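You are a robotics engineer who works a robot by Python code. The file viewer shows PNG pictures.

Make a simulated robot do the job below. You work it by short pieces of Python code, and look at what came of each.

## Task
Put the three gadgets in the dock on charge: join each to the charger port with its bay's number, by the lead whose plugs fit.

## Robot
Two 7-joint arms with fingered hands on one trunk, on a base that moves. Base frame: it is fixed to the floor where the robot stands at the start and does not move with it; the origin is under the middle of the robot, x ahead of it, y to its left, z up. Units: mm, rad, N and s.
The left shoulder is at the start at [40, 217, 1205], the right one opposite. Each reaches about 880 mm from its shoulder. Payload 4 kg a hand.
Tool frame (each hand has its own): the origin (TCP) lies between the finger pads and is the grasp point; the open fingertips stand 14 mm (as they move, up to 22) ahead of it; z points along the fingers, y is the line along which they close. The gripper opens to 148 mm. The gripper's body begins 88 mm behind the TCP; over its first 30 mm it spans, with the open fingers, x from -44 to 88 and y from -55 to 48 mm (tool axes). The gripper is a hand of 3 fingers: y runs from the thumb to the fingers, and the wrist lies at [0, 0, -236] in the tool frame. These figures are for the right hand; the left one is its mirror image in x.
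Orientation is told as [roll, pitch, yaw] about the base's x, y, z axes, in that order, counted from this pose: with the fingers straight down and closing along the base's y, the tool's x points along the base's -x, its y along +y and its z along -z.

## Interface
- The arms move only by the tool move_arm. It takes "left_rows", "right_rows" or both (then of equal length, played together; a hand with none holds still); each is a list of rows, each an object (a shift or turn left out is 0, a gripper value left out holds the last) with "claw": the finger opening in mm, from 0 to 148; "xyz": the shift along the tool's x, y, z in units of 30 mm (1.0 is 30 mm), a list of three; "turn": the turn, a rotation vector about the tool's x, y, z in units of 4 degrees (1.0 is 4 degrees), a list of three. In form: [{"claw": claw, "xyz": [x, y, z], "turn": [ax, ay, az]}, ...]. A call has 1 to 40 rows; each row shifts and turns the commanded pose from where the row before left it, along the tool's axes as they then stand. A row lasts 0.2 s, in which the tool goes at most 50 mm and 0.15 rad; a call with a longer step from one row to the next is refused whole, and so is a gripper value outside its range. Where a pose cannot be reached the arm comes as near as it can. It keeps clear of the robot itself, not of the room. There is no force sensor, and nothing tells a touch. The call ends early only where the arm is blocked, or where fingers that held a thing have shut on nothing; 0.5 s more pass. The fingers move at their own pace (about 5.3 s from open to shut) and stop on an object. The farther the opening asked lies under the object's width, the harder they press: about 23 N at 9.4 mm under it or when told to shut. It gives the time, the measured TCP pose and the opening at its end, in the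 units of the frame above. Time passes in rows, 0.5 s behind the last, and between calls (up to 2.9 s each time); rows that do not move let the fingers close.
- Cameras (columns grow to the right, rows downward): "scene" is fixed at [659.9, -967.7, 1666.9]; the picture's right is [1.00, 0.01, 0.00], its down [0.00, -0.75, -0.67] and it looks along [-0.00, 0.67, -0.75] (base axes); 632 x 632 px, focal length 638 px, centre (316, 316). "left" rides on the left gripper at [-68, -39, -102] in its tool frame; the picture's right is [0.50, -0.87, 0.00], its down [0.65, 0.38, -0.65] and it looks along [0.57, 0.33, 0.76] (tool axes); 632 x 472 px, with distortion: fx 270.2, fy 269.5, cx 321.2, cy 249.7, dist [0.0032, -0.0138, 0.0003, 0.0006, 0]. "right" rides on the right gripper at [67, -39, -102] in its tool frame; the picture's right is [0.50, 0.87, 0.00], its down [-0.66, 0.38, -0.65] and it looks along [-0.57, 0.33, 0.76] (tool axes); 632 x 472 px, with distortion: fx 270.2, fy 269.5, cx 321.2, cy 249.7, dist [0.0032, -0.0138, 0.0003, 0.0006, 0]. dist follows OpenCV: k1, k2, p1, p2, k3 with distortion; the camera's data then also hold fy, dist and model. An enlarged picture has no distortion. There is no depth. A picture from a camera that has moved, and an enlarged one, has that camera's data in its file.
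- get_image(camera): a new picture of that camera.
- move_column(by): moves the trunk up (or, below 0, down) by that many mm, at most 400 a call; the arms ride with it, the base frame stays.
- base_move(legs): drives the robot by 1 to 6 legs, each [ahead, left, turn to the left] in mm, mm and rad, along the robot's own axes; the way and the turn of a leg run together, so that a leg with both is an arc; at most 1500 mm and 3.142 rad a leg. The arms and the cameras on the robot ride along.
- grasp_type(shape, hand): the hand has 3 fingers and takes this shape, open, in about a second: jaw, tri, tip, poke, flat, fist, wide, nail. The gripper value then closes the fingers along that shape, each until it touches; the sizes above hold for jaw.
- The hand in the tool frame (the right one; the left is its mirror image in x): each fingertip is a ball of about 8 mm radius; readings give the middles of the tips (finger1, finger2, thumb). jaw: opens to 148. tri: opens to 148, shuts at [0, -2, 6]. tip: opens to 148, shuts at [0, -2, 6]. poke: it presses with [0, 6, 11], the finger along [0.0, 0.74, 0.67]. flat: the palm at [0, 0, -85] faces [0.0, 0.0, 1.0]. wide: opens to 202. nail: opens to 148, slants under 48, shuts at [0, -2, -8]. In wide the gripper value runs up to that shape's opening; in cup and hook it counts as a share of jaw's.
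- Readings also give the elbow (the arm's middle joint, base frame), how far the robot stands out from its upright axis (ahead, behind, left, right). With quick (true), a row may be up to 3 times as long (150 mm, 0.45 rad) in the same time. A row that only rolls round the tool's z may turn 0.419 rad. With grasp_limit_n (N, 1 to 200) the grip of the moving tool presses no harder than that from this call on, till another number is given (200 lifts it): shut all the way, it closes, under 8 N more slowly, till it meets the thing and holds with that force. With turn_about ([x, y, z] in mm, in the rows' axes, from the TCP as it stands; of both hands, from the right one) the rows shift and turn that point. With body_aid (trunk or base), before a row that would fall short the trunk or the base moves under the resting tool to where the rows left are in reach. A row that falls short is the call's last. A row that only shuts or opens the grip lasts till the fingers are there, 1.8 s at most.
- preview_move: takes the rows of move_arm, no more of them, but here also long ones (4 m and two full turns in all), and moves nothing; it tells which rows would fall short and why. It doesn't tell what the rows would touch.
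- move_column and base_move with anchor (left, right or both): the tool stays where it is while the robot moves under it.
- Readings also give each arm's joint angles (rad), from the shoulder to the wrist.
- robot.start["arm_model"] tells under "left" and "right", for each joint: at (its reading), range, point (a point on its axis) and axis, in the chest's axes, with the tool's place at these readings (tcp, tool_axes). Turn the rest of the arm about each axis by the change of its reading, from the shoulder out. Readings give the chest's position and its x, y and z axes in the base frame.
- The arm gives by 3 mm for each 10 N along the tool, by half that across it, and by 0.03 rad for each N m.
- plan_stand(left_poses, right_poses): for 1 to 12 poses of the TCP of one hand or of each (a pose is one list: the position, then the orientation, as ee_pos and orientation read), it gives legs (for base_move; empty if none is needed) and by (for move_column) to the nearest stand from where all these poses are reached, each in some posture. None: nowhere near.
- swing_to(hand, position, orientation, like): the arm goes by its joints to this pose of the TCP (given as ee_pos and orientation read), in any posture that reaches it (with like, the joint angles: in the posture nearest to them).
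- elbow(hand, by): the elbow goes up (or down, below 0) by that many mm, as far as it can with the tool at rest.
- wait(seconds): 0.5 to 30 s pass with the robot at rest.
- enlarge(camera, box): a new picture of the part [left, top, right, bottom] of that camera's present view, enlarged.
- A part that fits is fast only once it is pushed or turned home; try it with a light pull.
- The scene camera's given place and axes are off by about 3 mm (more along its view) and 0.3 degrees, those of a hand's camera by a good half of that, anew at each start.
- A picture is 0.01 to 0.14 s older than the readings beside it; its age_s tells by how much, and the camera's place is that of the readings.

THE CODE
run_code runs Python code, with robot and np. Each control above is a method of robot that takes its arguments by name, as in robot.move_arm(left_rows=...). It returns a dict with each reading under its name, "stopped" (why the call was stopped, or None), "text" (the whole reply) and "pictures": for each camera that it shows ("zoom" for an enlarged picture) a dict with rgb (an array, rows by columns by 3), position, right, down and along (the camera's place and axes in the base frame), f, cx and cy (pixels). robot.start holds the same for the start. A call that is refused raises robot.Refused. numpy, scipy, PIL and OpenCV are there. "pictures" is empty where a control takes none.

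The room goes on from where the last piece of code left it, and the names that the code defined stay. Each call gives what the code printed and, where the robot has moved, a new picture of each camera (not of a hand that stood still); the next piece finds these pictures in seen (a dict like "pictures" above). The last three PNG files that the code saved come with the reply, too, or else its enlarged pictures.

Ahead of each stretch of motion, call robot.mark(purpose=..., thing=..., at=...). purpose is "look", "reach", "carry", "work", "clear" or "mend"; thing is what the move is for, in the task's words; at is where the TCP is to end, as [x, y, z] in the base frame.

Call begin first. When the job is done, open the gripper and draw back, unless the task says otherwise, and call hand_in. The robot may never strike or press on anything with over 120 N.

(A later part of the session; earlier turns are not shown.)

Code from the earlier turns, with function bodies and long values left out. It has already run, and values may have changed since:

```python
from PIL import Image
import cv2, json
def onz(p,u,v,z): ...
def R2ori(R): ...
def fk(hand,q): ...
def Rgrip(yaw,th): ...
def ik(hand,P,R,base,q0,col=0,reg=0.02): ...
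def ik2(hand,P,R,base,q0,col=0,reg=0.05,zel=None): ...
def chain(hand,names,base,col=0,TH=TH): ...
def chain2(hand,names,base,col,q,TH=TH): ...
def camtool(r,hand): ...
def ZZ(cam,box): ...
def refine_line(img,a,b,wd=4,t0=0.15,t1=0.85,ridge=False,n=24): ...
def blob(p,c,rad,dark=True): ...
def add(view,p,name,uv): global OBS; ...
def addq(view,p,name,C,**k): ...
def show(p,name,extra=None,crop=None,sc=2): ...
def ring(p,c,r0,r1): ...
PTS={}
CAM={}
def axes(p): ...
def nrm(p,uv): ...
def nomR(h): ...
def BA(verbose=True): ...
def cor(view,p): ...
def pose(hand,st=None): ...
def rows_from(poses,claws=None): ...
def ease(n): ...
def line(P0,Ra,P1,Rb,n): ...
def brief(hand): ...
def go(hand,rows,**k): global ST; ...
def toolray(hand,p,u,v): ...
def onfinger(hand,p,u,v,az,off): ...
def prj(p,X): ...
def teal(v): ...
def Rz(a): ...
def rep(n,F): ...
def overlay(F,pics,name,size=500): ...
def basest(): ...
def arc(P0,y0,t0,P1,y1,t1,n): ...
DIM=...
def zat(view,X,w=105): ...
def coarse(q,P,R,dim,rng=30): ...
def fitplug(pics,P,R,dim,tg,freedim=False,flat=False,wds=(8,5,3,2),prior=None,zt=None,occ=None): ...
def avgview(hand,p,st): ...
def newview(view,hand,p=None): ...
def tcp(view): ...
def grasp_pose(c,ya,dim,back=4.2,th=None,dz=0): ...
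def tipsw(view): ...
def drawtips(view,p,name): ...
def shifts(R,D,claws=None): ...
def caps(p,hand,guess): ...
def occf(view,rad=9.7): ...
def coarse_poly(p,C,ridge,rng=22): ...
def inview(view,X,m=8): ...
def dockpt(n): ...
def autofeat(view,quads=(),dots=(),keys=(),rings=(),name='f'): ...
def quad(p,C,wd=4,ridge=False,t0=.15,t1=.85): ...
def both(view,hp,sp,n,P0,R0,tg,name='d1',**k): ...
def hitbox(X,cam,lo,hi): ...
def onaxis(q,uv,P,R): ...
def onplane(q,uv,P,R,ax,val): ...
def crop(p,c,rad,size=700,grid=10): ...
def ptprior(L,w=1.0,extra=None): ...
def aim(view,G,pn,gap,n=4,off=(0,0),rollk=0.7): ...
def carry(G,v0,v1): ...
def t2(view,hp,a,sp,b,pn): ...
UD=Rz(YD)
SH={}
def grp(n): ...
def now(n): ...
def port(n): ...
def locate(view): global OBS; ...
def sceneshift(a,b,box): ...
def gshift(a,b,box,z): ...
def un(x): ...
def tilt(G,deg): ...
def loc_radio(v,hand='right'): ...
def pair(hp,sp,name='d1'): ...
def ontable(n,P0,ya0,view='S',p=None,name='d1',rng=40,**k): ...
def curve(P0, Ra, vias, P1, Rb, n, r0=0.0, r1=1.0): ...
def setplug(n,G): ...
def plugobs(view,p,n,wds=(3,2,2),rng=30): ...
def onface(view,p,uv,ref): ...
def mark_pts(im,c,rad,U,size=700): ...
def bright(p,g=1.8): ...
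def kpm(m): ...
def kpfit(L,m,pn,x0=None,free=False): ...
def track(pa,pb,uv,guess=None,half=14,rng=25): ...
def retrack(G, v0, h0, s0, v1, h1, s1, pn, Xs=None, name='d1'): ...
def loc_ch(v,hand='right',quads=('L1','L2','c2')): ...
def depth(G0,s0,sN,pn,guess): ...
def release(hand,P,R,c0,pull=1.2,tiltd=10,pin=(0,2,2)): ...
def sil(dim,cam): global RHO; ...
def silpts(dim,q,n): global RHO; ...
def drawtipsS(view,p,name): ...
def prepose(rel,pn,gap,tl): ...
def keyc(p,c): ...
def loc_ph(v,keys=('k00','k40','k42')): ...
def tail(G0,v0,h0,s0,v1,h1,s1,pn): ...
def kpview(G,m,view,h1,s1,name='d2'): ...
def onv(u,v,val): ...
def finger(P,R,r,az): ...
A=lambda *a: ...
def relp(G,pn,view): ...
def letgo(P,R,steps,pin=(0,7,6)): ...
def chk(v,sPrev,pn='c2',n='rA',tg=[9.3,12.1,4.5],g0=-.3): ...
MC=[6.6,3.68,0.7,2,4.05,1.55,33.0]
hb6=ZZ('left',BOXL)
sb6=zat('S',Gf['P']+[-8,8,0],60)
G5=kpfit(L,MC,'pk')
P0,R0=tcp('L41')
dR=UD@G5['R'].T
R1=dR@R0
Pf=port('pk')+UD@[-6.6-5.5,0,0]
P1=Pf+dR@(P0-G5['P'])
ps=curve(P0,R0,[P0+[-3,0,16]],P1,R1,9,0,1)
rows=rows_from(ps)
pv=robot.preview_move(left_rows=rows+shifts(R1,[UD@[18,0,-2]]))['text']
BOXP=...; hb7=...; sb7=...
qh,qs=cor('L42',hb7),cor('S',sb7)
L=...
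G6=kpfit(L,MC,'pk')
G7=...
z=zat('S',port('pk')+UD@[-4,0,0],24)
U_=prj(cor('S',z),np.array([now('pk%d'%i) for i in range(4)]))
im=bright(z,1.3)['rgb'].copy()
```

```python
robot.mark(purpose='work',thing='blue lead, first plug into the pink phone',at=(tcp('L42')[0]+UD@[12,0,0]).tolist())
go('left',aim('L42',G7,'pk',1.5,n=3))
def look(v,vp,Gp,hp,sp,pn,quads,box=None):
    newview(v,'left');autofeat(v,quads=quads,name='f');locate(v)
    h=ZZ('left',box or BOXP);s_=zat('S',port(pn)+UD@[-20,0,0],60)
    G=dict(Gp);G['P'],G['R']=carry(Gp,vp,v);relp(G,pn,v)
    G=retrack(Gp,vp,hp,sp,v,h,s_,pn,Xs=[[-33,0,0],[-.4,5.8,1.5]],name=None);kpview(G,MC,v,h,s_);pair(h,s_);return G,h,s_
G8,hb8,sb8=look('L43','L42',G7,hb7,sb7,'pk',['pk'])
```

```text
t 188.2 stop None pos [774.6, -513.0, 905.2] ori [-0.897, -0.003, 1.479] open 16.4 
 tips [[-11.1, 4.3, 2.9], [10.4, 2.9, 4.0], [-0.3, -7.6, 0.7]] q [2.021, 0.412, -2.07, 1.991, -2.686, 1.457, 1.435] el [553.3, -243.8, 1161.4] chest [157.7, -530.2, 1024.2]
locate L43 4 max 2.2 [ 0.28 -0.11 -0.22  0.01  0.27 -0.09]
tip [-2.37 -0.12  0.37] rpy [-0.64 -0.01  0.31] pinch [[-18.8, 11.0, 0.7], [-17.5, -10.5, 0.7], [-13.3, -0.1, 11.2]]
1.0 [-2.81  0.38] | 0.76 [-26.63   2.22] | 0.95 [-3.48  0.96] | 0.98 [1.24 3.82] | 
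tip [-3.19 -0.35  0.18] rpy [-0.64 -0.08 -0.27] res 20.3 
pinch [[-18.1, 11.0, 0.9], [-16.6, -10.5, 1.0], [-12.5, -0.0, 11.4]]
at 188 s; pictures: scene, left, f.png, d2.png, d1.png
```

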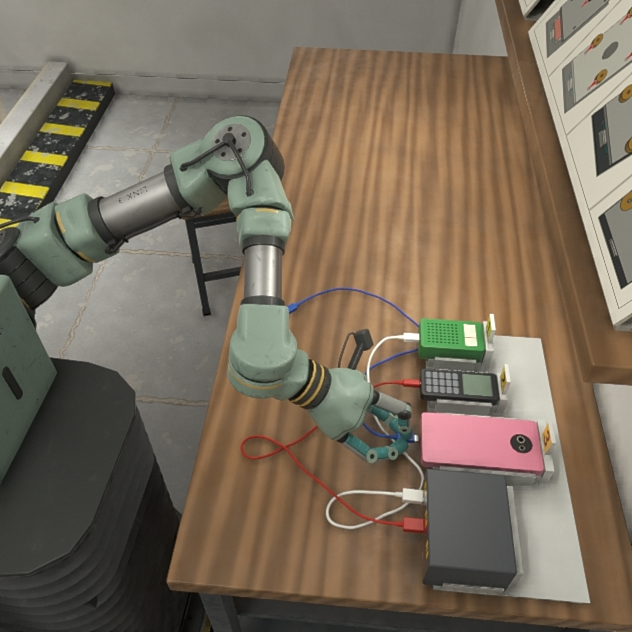

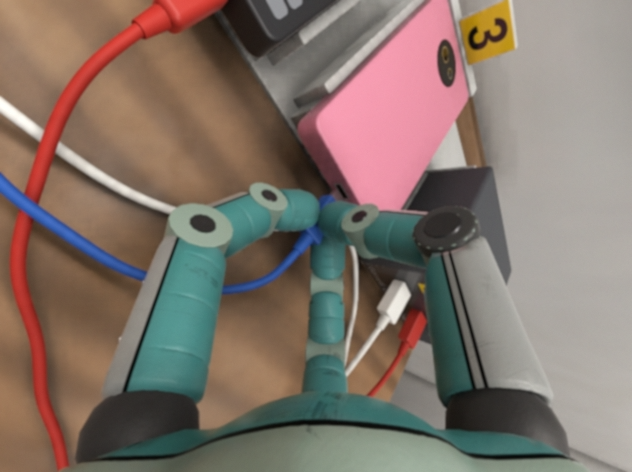

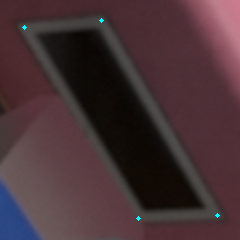

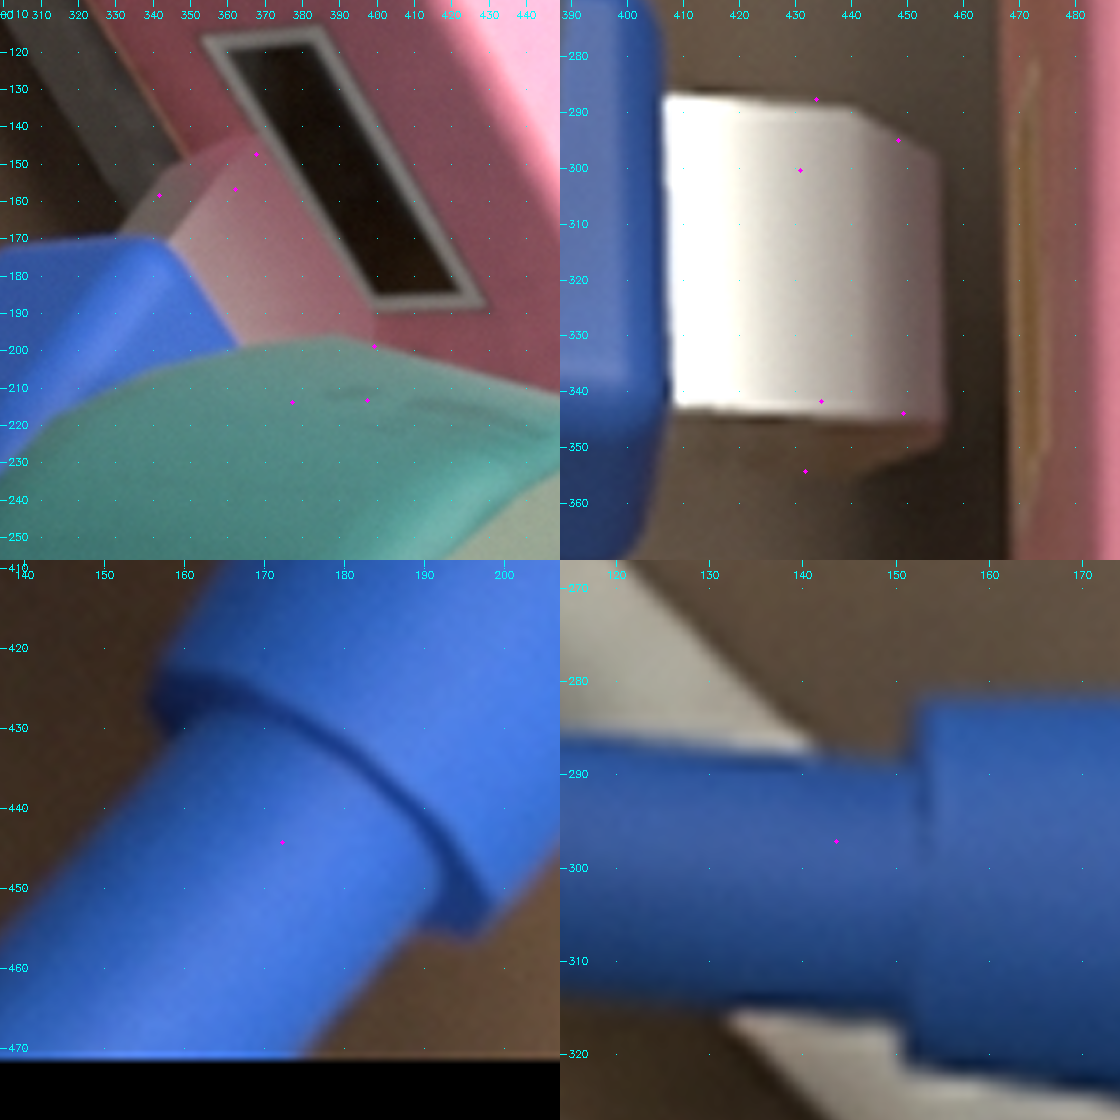

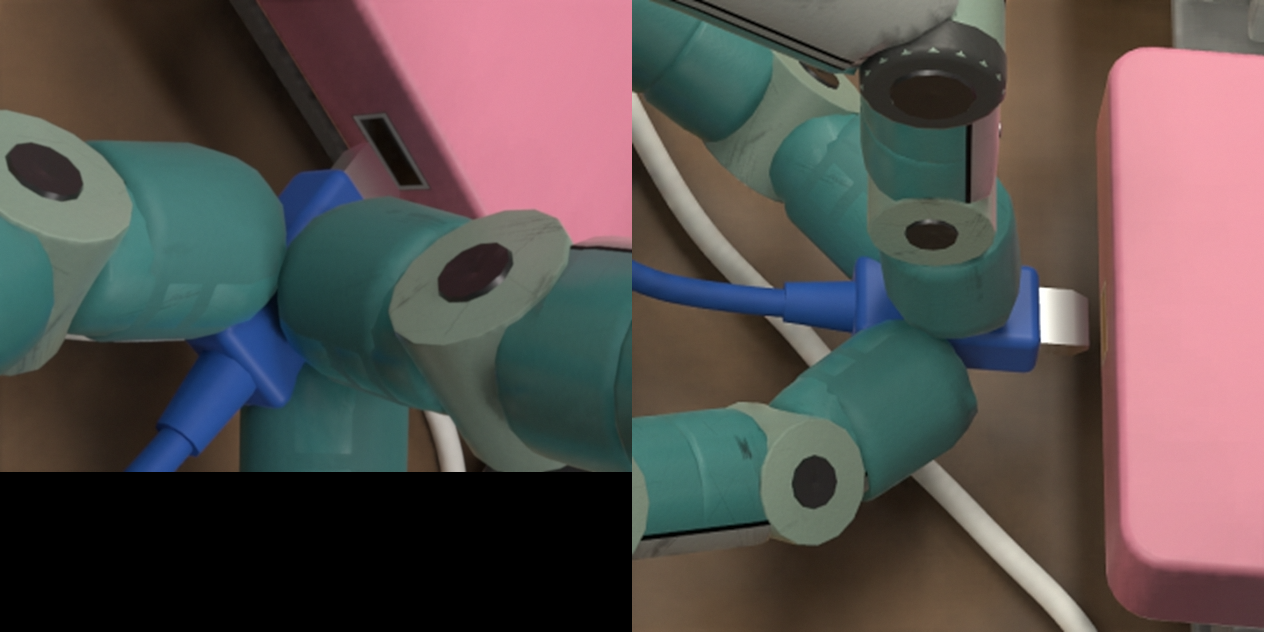

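```python
qh,qs=cor('L43',hb8),cor('S',sb8)
L=[(qh,'tl',A(367.7,142)),(qh,'tr',A(399.7,192.5)),(qh,'clb',A(343.5,151.5)),(qh,'s',A(176.7,440.4)),(qs,'tl',A(455.3,298.5)),(qs,'cl',A(440.5,289.3)),(qs,'tr',A(457,345.3)),(qs,'crb',A(439.5,355.5)),(qs,'s',A(151.7,301.7))]
G8=kpfit(L,MC,'pk');G8['dim']=np.array(DIM['b1']);relp(G8,'pk','L43')
print(prj(qs,np.array([now('pk%d'%i) for i in range(4)])))
K=kpm(MC);Gt=G8['P']+UD@[2.2+2,0,0]
im=bright(hb8,1.5)['rgb'];c=A(385,150);U_=prj(qh,np.array([Gt+G8['R']@K[k] for k in('cl','cr','clb','crb')]));a=mark_pts(crop(bright(hb8,1.5),c,60,560),c,60,U_,560)
c=A(465,325);U_=prj(qs,np.array([Gt+G8['R']@K[k] for k in('cl','cr','clb','crb')]));b=mark_pts(crop(bright(sb8,1.3),c,55,560),c,55,U_,560)
Image.fromarray(np.hstack([a,b])).save('d1.png')
```

```text
tip [-2.22 -0.27 -0.31] rpy [-0.7  -0.03  0.44] res 1.6 
tip [-2.22 -0.27 -0.31] rpy [-0.7  -0.03  0.44] pinch [[-19.0, 11.2, 1.4], [-17.6, -10.3, 1.4], [-13.5, 0.1, 11.8]]
[[474.34 278.65]
 [477.61 349.19]
 [469.89 366.07]
 [468.34 296.5 ]]
at 188 s; pictures: d1.png
```

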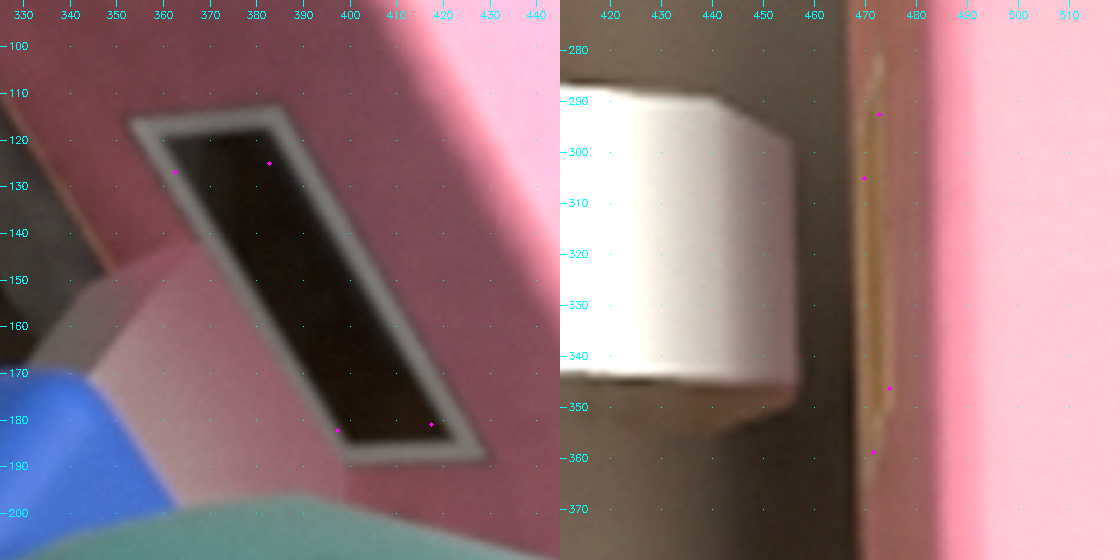

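```python
P,R=tcp('L43')
go('left',shifts(R,[UD@[1.2,.3,.3],UD@[1.4,0,0],UD@[1.4,0,0],UD@[1.4,0,0]]))
def pinkchk(v):
    newview(v,'left');h=ZZ('left',BOXP);s_=zat('S',PK0+UD@[-20,0,0],60)
    d=gshift(sb8,s_,[455,30,560,110],903);print('pink shift',d@UD)
    u0=prj(cor('S',sb8),G8['P']+G8['R']@[-.5,-6,-3])[0];u1,c=track(sb8,s_,u0,u0+[35,2],14,40)
    u2,c2=track(sb8,s_,A(160,302),A(160,302)+[u1[0]-u0[0],0],22,25);print(u1-u0,c,u2-A(160,302),c2,'hand tail',track(hb8,h,A(176.7,440.4),None,22,40))
    pair(h,s_);return h,s_,d
PK0=port('pk').copy()
hb9,sb9,d=pinkchk('L44')
```

```text
t 189.6 stop None pos [778.2, -514.4, 907.3] ori [-0.893, -0.004, 1.479] open 16.6 
 tips [[-11.1, 4.3, 2.9], [10.4, 2.9, 4.0], [-0.3, -7.6, 0.7]] q [2.016, 0.414, -2.065, 1.972, -2.674, 1.443, 1.419] el [551.8, -241.3, 1164.2] chest [157.3, -530.0, 1024.2]
pink shift [ 0.42 -0.05  0.  ]
[26.53 -1.9 ] 0.92 [19.42 -3.03] 0.82 hand tail (array([178.47, 445.14]), 0.99)
at 190 s; pictures: scene, left, d1.png
```

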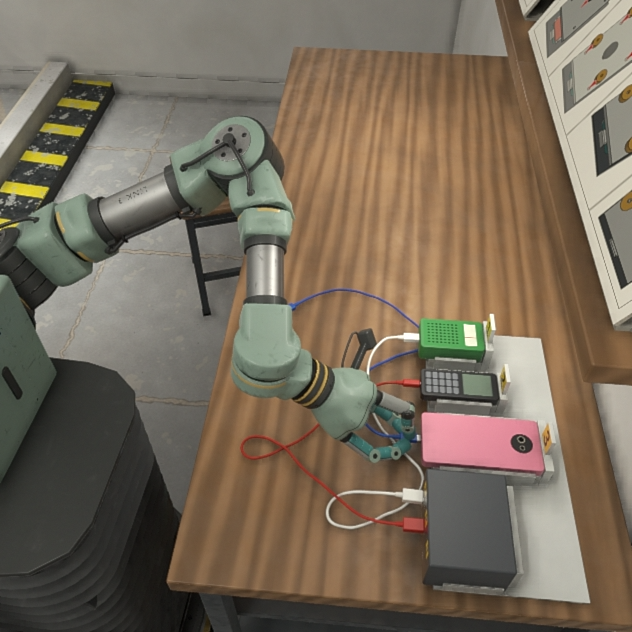

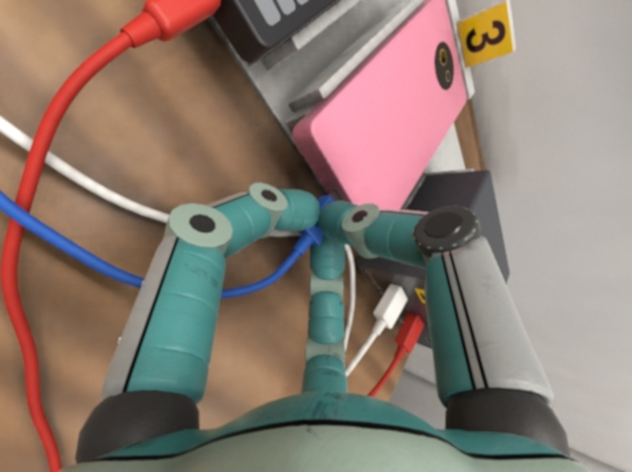

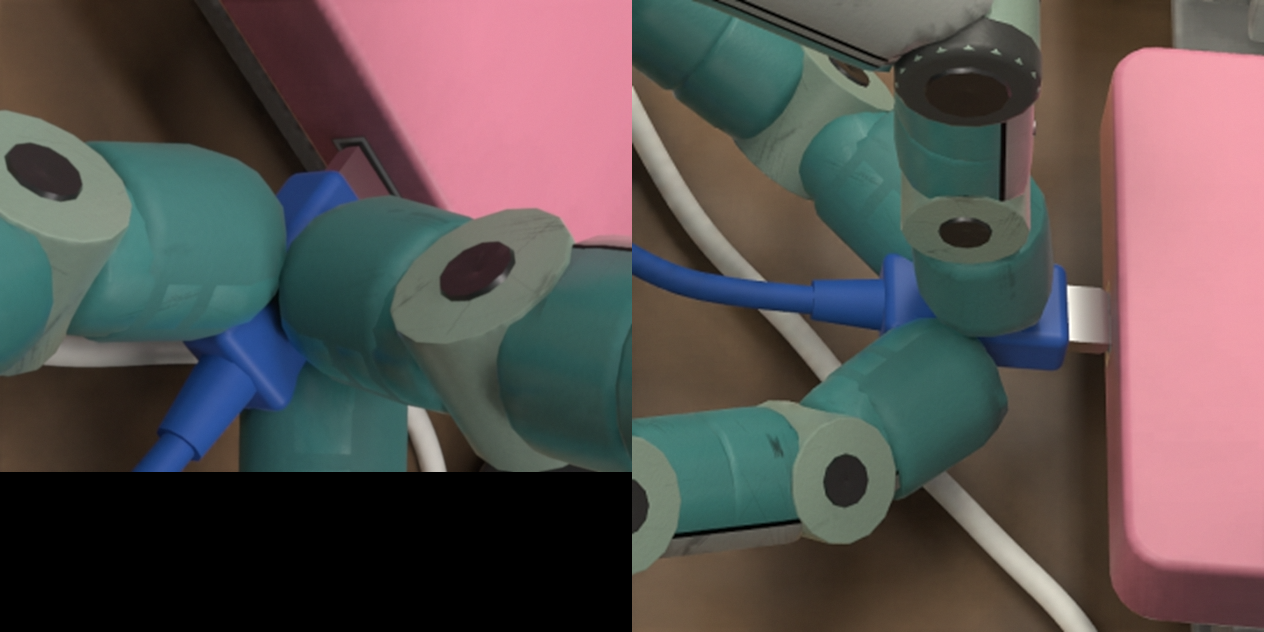

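```python
SH['pink']=d
def locpk(v,h):
    # follow the port rim's upper left corner and the phone's corner from view L43
    q0=cor('L43',hb8);u0=prj(q0,PTS['pk0'])[0];g=prj(cor(v,h),now('pk0'))[0];u,c=track(hb8,h,u0+[4,-4],g+[4,-4],10,40);add(v,h,'pk0',u-[4,-4]);print('rim',c,u-[4,-4]-g);locate(v)
locpk('L44',hb9)
G=dict(G8);G['P'],G['R']=carry(G8,'L43','L44');relp(G,'pk','L44');kpview(G,MC,'L44',hb9,sb9)
```

```text
rim 0.97 [1.39 2.89]
locate L44 1 max 0.1 [-0.13 -0.26 -0.05  0.22 -0.1  -0.04]
tip [ 1.31 -0.05  0.46] rpy [-0.71  0.17  0.44] pinch [[-19.0, 11.2, 1.4], [-17.6, -10.3, 1.4], [-13.5, 0.1, 11.8]]
at 190 s; pictures: d2.png
```

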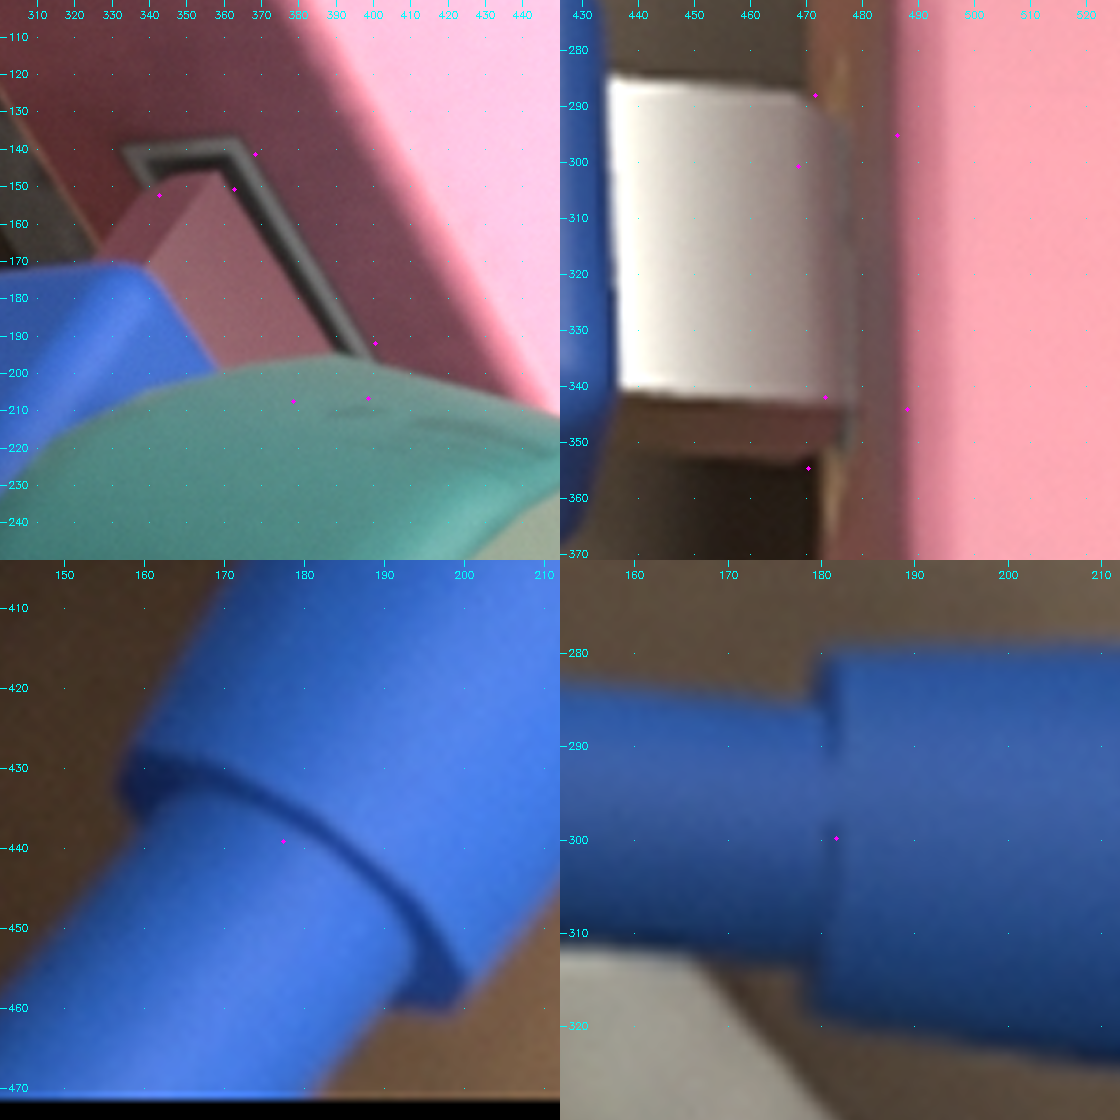

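```python
P,R=tcp('L44')
go('left',shifts(R,[UD@[1.0,0,-.6],UD@[1.6,0,-.2],UD@[1.8,0,-.2],UD@[1.6,0,-.2]]))
def pk2(v,g):
    newview(v,'left');h=ZZ('left',BOXP);s_=zat('S',PK0+UD@[-20,0,0],60)
    SH['pink']=gshift(sb8,s_,[455,30,560,110],903);print('pink shift',SH['pink']@UD)
    C,A_=CAM[v];z=zat(v,PKC);u,c=track(zPK,z,prj(cor('L44',zPK),PKC)[0],prj(cor(v,z),PKC+SH['pink']-d)[0],40,60);PTS['pkC']=PKC-d;add(v,z,'pkC',u);print('corner',c);locate(v)
    u2,c2=track(sb9,s_,A(195,300),A(195+g*7.4,300),24,40);uh,ch=track(hb8,h,A(176.7,440.4),None,22,45)
    Y,e=t2(v,h,uh-.5,s_,u2-A(195,300)+A(179.7,299.3)-.5,'pk');print('gap %.2f side %.2f up %.2f'%(-Y[0]-33,Y[1],Y[2]),e,c2,ch,'pinch',((tipsw(v)-port('pk'))@UD-[Y[0]+33,0,0]).round(1).tolist())
    pair(h,s_);return h,s_
hb10=ZZ('left',BOXP);sb10=zat('S',PK0+UD@[-20,0,0],60);newview('L45','left');pair(hb10,sb10)
SH['pink']=gshift(sb8,sb10,[455,30,560,110],903);print('pink shift',SH['pink']@UD);locpk('L45',hb10)
u2,c2=track(sb9,sb10,A(195,300),A(195+25,300),24,40);uh,ch=track(hb8,hb10,A(176.7,440.4),None,22,45)
Y,e=t2('L45',hb10,uh-.5,sb10,u2-A(195,300)+A(179.7,299.3)-.5,'pk');print('gap %.2f side %.2f up %.2f'%(-Y[0]-33,Y[1],Y[2]),e,c2,ch,uh,'pinch',((tipsw('L45')-port('pk'))@UD-[Y[0]+33,0,0]).round(1).tolist())
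```

```text
t 190.8 stop None pos [781.8, -515.0, 904.9] ori [-0.893, -0.005, 1.479] open 17.2 
 tips [[-12.4, 2.9, 3.0], [10.8, 2.9, 2.8], [0.2, -6.1, 0.1]] q [2.007, 0.412, -2.063, 1.953, -2.669, 1.435, 1.408] el [555.9, -239.1, 1159.8] chest [155.9, -527.6, 1024.8]
pink shift [ 0.4  -0.06  0.  ]
rim 0.95 [-0.01 10.99]
locate L45 1 max 0.2 [-0.01 -0.98 -0.21  0.8   0.   -0.04]
gap 3.10 side -0.43 up -0.69 0.01 0.96 0.99 [168.23 449.56] pinch [[-16.4, 11.6, 1.0], [-16.8, -11.6, 1.0], [-13.2, -1.0, 9.7]]
at 191 s; pictures: scene, left, d1.png
```

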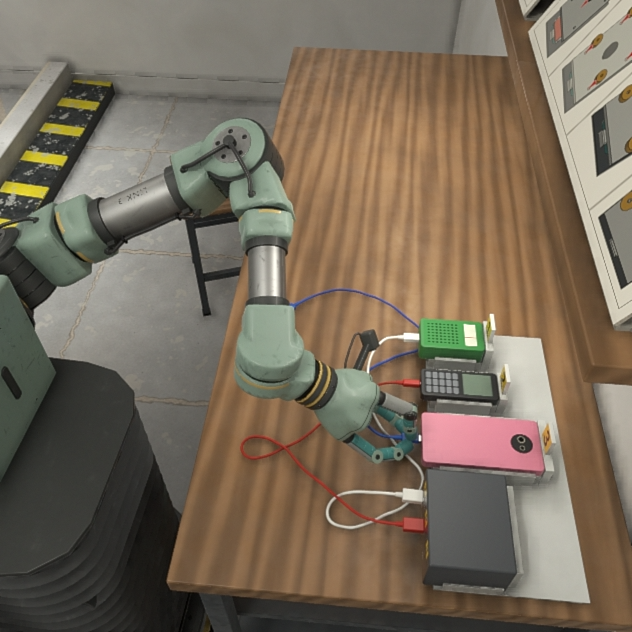

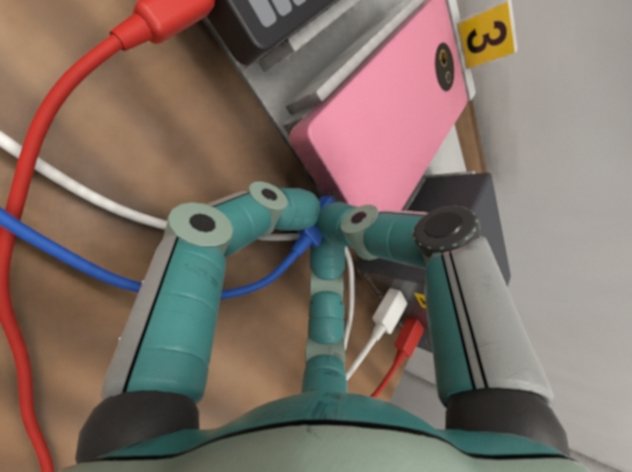

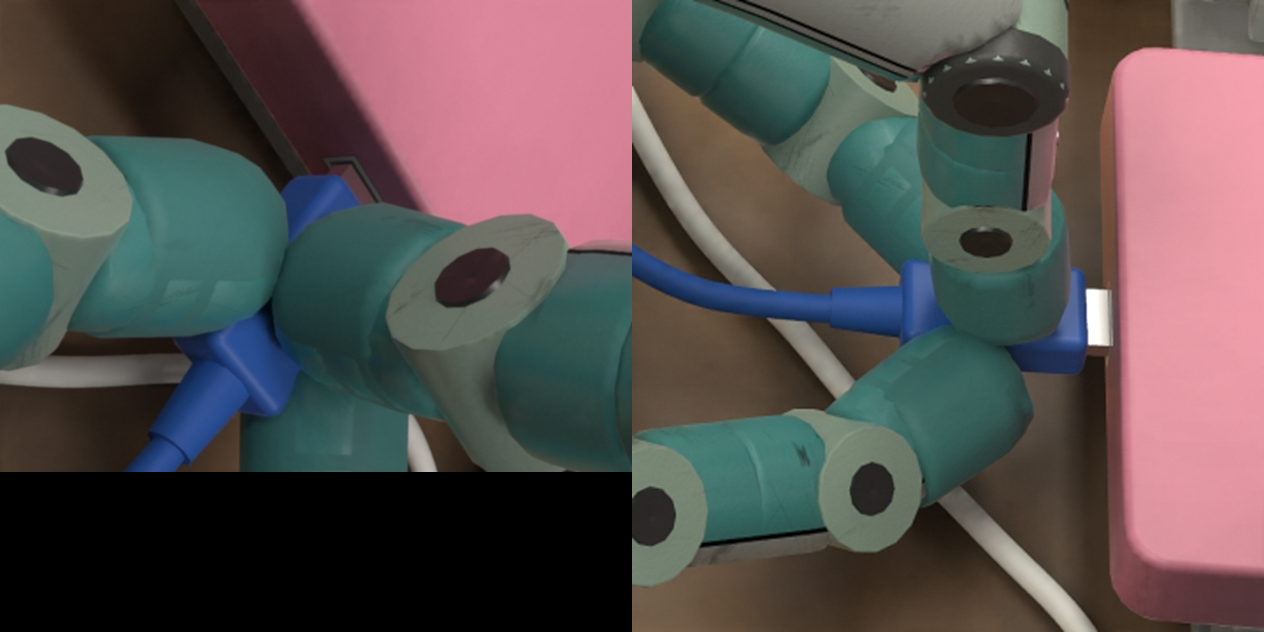

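```python
P,R=tcp('L45')
go('left',shifts(R,[UD@[1.7,.3,.4],UD@[1.7,0,.1],UD@[1.4,0,0]]))
def pk3(v,g):
    h=ZZ('left',BOXP);s_=zat('S',PK0+UD@[-20,0,0],60);newview(v,'left');pair(h,s_)
    SH['pink']=gshift(sb8,s_,[455,30,560,110],903);print('pink shift',SH['pink']@UD)
    u2,c2=track(sb9,s_,A(195,300),A(195+g,300),24,30);uh,ch=track(hb8,h,A(176.7,440.4),None,22,45);uf,cf=track(hb8,h,A(325,178),None,10,30)
    Y,e=t2(v,h,uh-.5,s_,u2-A(195,300)+A(179.7,299.3)-.5,'pk');Ys=(onz(cor('S',s_),*(u2-A(195,300)+A(179.7,299.3)),PK0[2])-port('pk'))@UD
    print('gap %.2f side %.2f up %.2f'%(-Y[0]-33,Y[1],Y[2]),'scene only gap %.2f side %.2f'%(-Ys[0]-33,Ys[1]),e,c2,ch,uh,uf,'pinch',((tipsw(v)-port('pk'))@UD-[Y[0]+33,0,0]).round(1).tolist());return h,s_
hb11,sb11=pk3('L46',40)
```

```text
t 191.8 stop None pos [785.9, -515.4, 904.2] ori [-0.89, -0.006, 1.479] open 17.5 
 tips [[-10.4, 4.0, 3.9], [10.8, 2.9, 2.8], [0.2, -6.1, 0.1]] q [2.004, 0.414, -2.059, 1.939, -2.662, 1.422, 1.398] el [556.1, -242.3, 1159.9] chest [155.7, -527.7, 1024.8]
pink shift [ 0.52 -0.04  0.  ]
gap 0.06 side -0.37 up 0.39 scene only gap -0.23 side -0.04 0.26 0.96 0.99 [167.32 452.22] [318.47 187.95] pinch [[-16.1, 9.2, -0.2], [-16.5, -12.0, 1.2], [-12.8, -1.5, 10.0]]
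at 192 s; pictures: scene, left, d1.png
```

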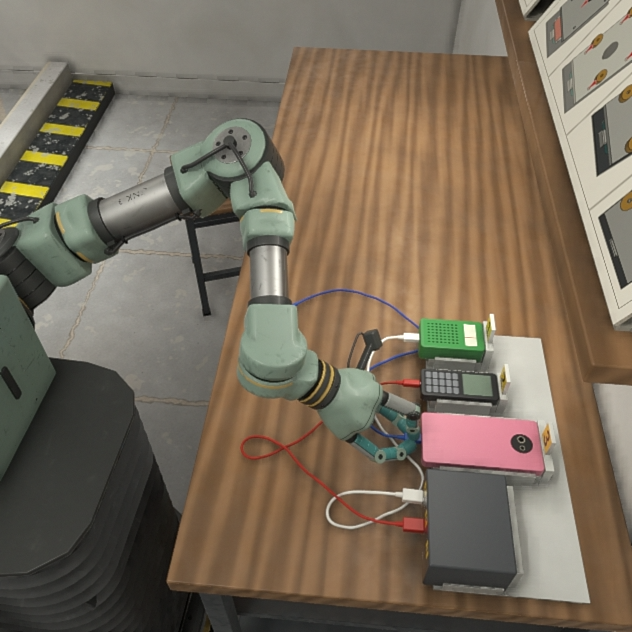

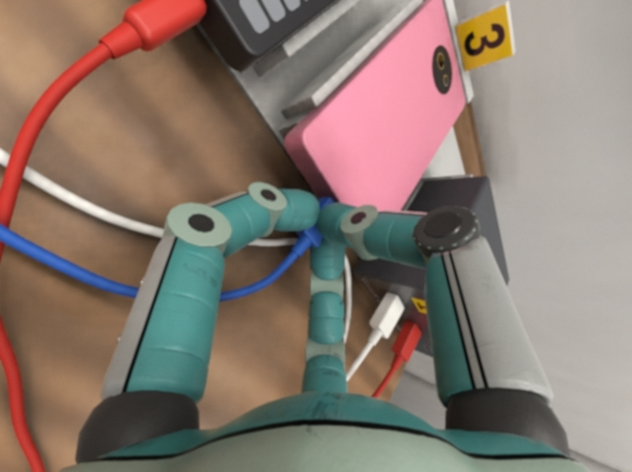

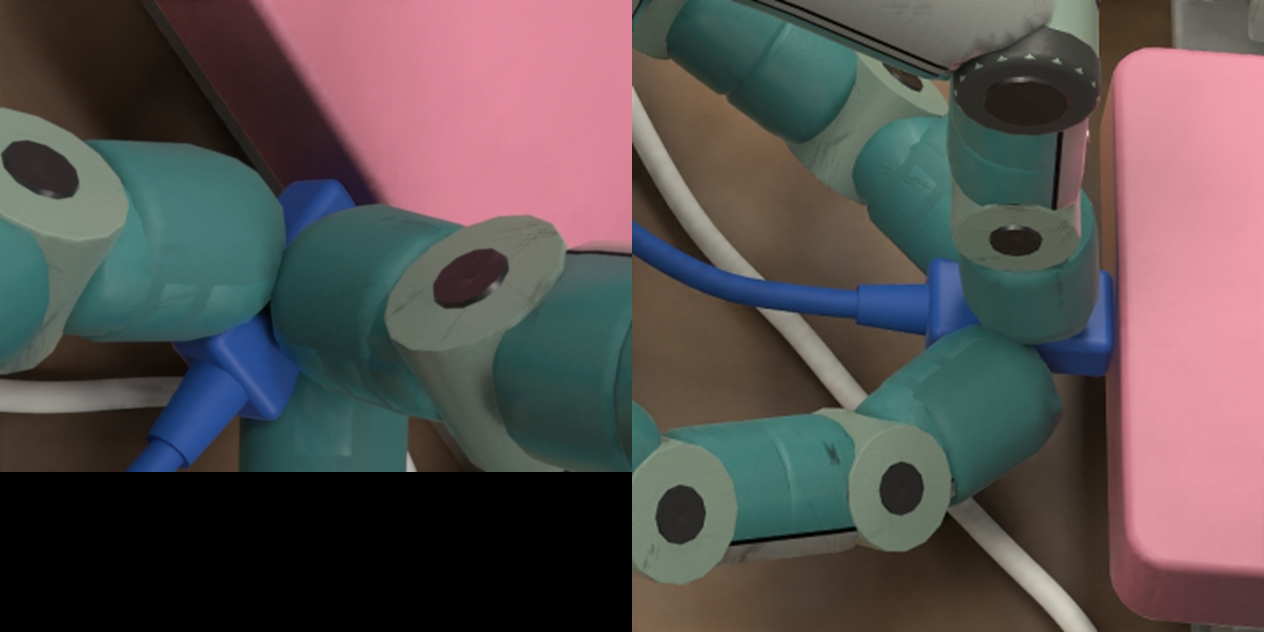

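```python
P,R=tcp('L46')
robot.mark(purpose='work',thing='light pull on the blue plug in the pink phone',at=(P+UD@[-4,0,0]).tolist())
go('left',shifts(R,[UD@[-2.4,0,0],UD@[-2.4,0,0],UD@[-1.5,0,0]]))
hb12,sb12=pk3('L47',40)
```

```text
t 192.8 stop None pos [783.8, -515.4, 904.7] ori [-0.895, -0.002, 1.477] open 16.8 
 tips [[-10.4, 4.0, 3.9], [10.8, 2.9, 2.8], [-0.1, -6.3, 1.0]] q [2.005, 0.414, -2.059, 1.95, -2.672, 1.433, 1.405] el [557.2, -238.6, 1157.9] chest [157.3, -528.6, 1025.0]
pink shift [ 0.41 -0.05  0.  ]
gap 0.02 side -0.30 up 0.05 scene only gap -0.27 side -0.15 0.3 0.96 0.99 [172.12 443.85] [323.43 181.67] pinch [[-17.2, 9.4, -0.2], [-17.7, -11.8, 1.3], [-13.2, -1.0, 9.7]]
at 193 s; pictures: scene, d1.png
```

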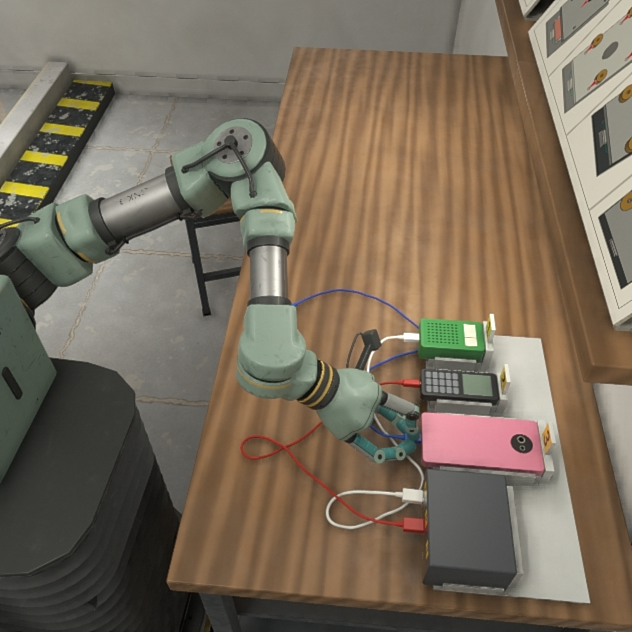

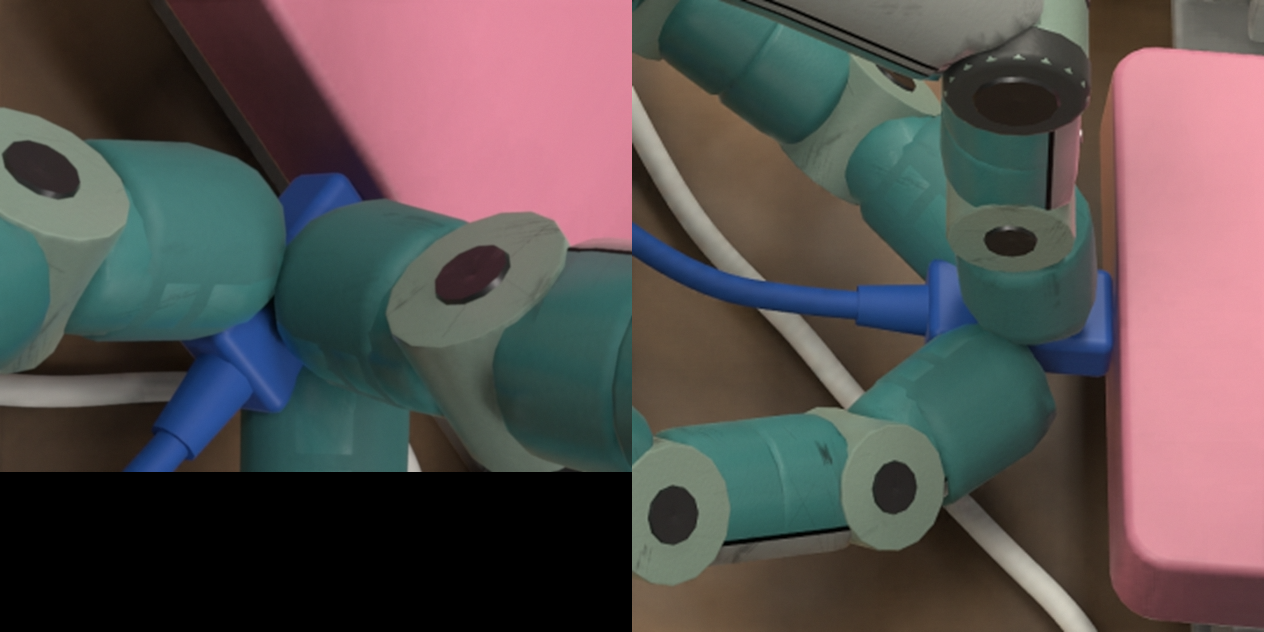

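```python
P,R=tcp('L47')
go('left',shifts(R,[UD@[-1.3,0,0],UD@[-1.0,0,0]]))
hb13,sb13=pk3('L48',36)
```

```text
t 193.7 stop None pos [783.3, -515.2, 905.2] ori [-0.896, -0.002, 1.477] open 16.8 
 tips [[-11.5, 4.6, 3.1], [10.8, 2.9, 2.8], [-0.1, -6.3, 1.0]] q [2.007, 0.414, -2.061, 1.957, -2.676, 1.438, 1.41] el [553.6, -243.6, 1161.2] chest [157.8, -528.6, 1025.0]
pink shift [ 0.07 -0.03  0.  ]
gap 0.14 side -0.25 up -0.46 scene only gap -0.18 side -0.39 0.38 0.96 0.99 [173.43 439.78] [327.47 178.13] pinch [[-18.7, 10.4, -0.5], [-18.2, -11.9, 0.9], [-13.7, -1.0, 9.3]]
at 194 s; pictures: scene, d1.png
```

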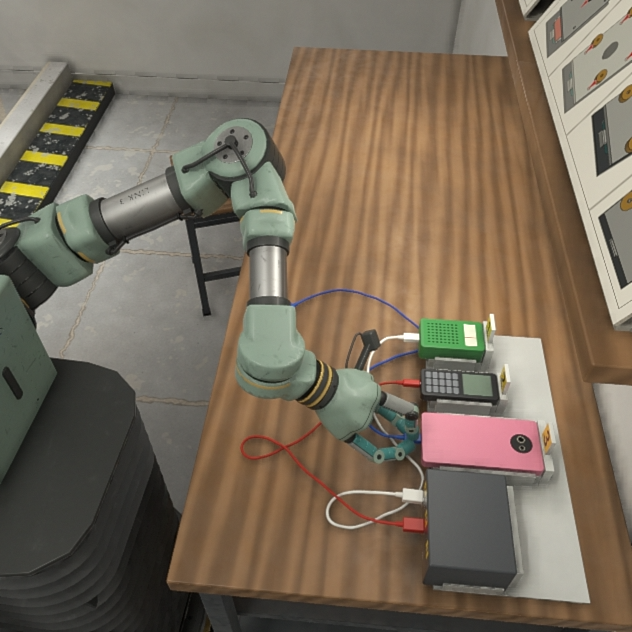

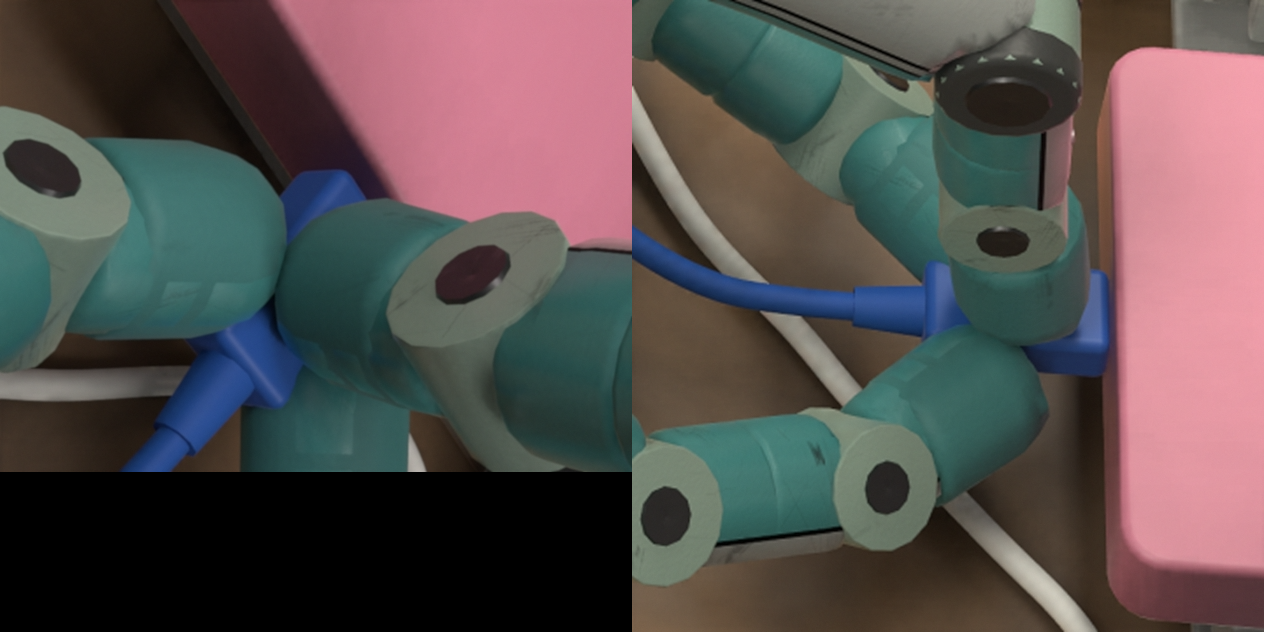

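```python
P,R=tcp('L48')
robot.mark(purpose='clear',thing='blue plug in the pink phone',at=(P+UD@[-2,0,32]).tolist())
go('left',shifts(R,[UD@v for v in([1.8,0,1.2],[1.5,0,1.3],[.5,0,.8],[0,0,.6],[0,0,2],[-1,0,6],[-2,0,10],[-3,0,11])],[28]*8))
s_=zat('S',PK0+UD@[-20,0,0],60);print('pink',gshift(sb8,s_,[470,450,560,620],903)@UD)
newview('L49','left');h=zat('L49',port('pk')+UD@[-10,0,0],105);pair(h,s_)
Image.fromarray(ZZ('scene',[230,250,450,470])['rgb']).save('d2.png')
```

```text
t 195.9 stop None pos [779.7, -514.7, 936.5] ori [-0.895, -0.002, 1.479] open 29.1 
 tips [[-18.7, 10.8, 5.5], [18.9, 10.9, 5.9], [-0.2, -20.8, 4.6]] q [2.072, 0.419, -2.04, 1.953, -2.594, 1.435, 1.365] el [544.6, -236.1, 1180.0] chest [157.0, -529.7, 1026.1]
pink [ 0.11 -0.04  0.  ]
at 196 s; pictures: scene, left, d1.png, d2.png
```

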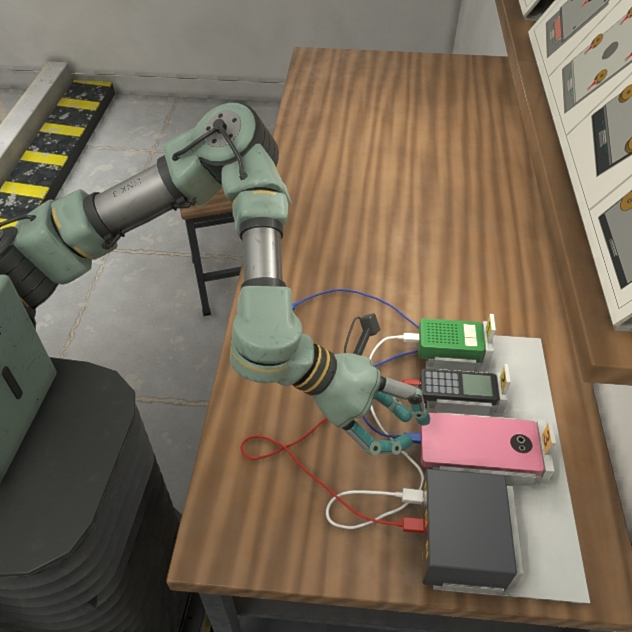

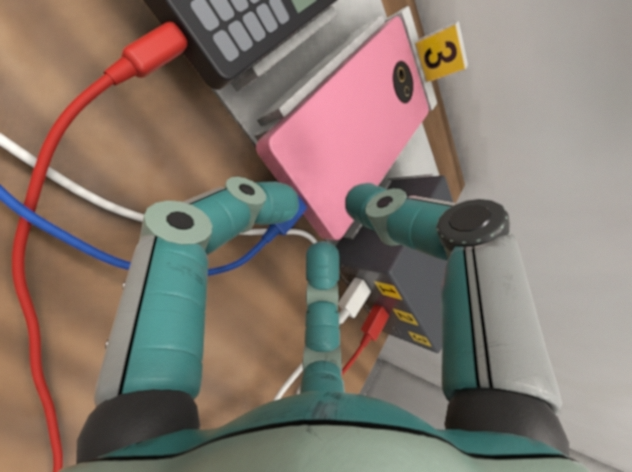

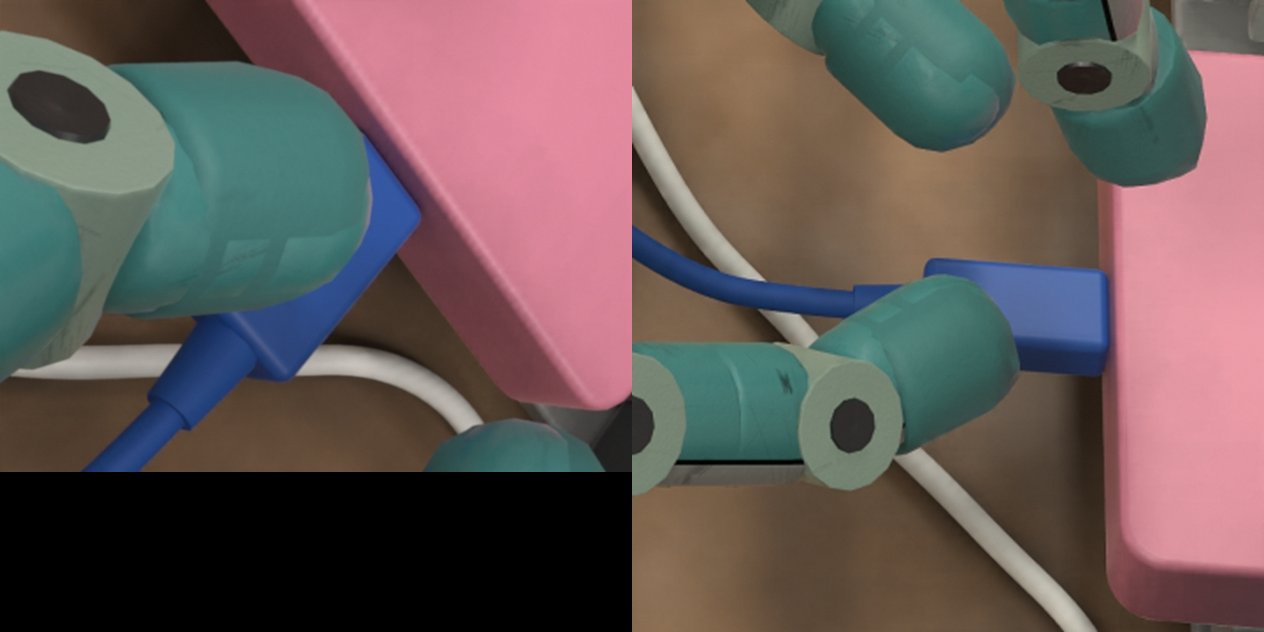

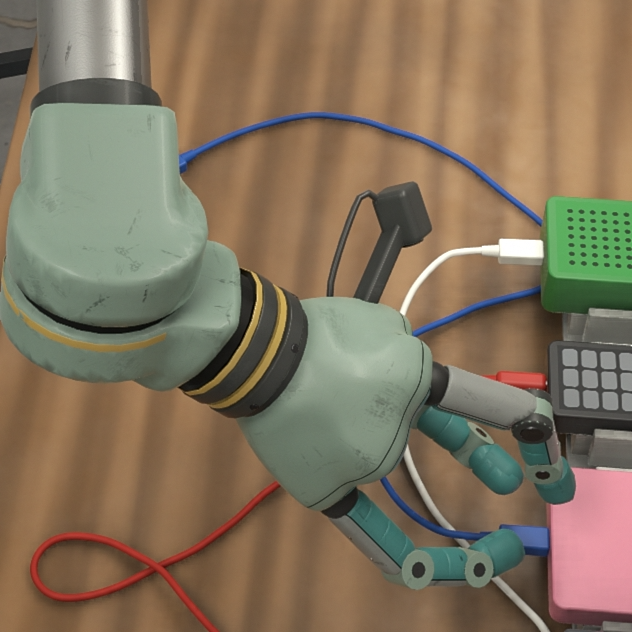

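```python
z=ZZ('scene',[275,280,335,340]);Image.fromarray(z['rgb']).save('d1.png');zb2=z
am=robot.start['arm_model']['left'];print({k:(v if k!='joints' else None) for k,v in am.items()} if isinstance(am,dict) else am)
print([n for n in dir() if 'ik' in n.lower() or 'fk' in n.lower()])
P0,R0=pose('left')
for ya in(-120,-135,-150):
  for th in(40,47):
    Rn=Rgrip(np.radians(ya),np.radians(th));Pn=np.array([618,-248,895.])
    print(ya,th,robot.preview_move(left_rows=rows_from(line(P0,R0,Pn+[0,0,30],Rn,6)+[(Pn-[0,0,15],Rn)]))['text'][:400])
```

```text
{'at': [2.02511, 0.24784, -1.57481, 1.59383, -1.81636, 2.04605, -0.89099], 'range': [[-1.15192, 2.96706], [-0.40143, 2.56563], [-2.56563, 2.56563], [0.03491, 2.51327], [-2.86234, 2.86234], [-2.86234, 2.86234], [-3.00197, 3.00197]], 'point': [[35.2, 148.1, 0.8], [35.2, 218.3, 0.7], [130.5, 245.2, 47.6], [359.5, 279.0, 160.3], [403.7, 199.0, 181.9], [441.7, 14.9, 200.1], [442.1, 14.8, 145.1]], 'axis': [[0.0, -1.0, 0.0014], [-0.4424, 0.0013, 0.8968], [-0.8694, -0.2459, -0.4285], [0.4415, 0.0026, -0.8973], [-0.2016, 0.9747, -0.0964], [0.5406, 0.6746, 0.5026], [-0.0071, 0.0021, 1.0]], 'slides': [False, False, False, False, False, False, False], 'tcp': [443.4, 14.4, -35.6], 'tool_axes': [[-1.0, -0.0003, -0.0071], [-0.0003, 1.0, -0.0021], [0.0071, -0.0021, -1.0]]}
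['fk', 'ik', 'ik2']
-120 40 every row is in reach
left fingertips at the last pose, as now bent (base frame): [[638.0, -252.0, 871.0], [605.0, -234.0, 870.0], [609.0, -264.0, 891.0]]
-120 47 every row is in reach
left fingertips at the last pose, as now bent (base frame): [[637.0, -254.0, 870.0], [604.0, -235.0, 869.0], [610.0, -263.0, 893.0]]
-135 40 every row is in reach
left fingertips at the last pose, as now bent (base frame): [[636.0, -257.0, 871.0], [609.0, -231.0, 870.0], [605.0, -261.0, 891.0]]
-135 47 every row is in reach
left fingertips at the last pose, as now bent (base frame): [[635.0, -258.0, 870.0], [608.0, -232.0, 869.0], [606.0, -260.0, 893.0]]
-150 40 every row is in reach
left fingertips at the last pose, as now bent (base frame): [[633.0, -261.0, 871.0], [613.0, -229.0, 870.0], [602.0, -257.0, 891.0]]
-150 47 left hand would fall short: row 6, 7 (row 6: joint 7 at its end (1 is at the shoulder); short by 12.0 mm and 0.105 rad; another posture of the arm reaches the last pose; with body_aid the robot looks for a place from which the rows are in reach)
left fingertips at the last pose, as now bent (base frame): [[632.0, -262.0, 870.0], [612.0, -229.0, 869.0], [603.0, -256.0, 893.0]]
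at 196 s; pictures: scene, d1.png
```

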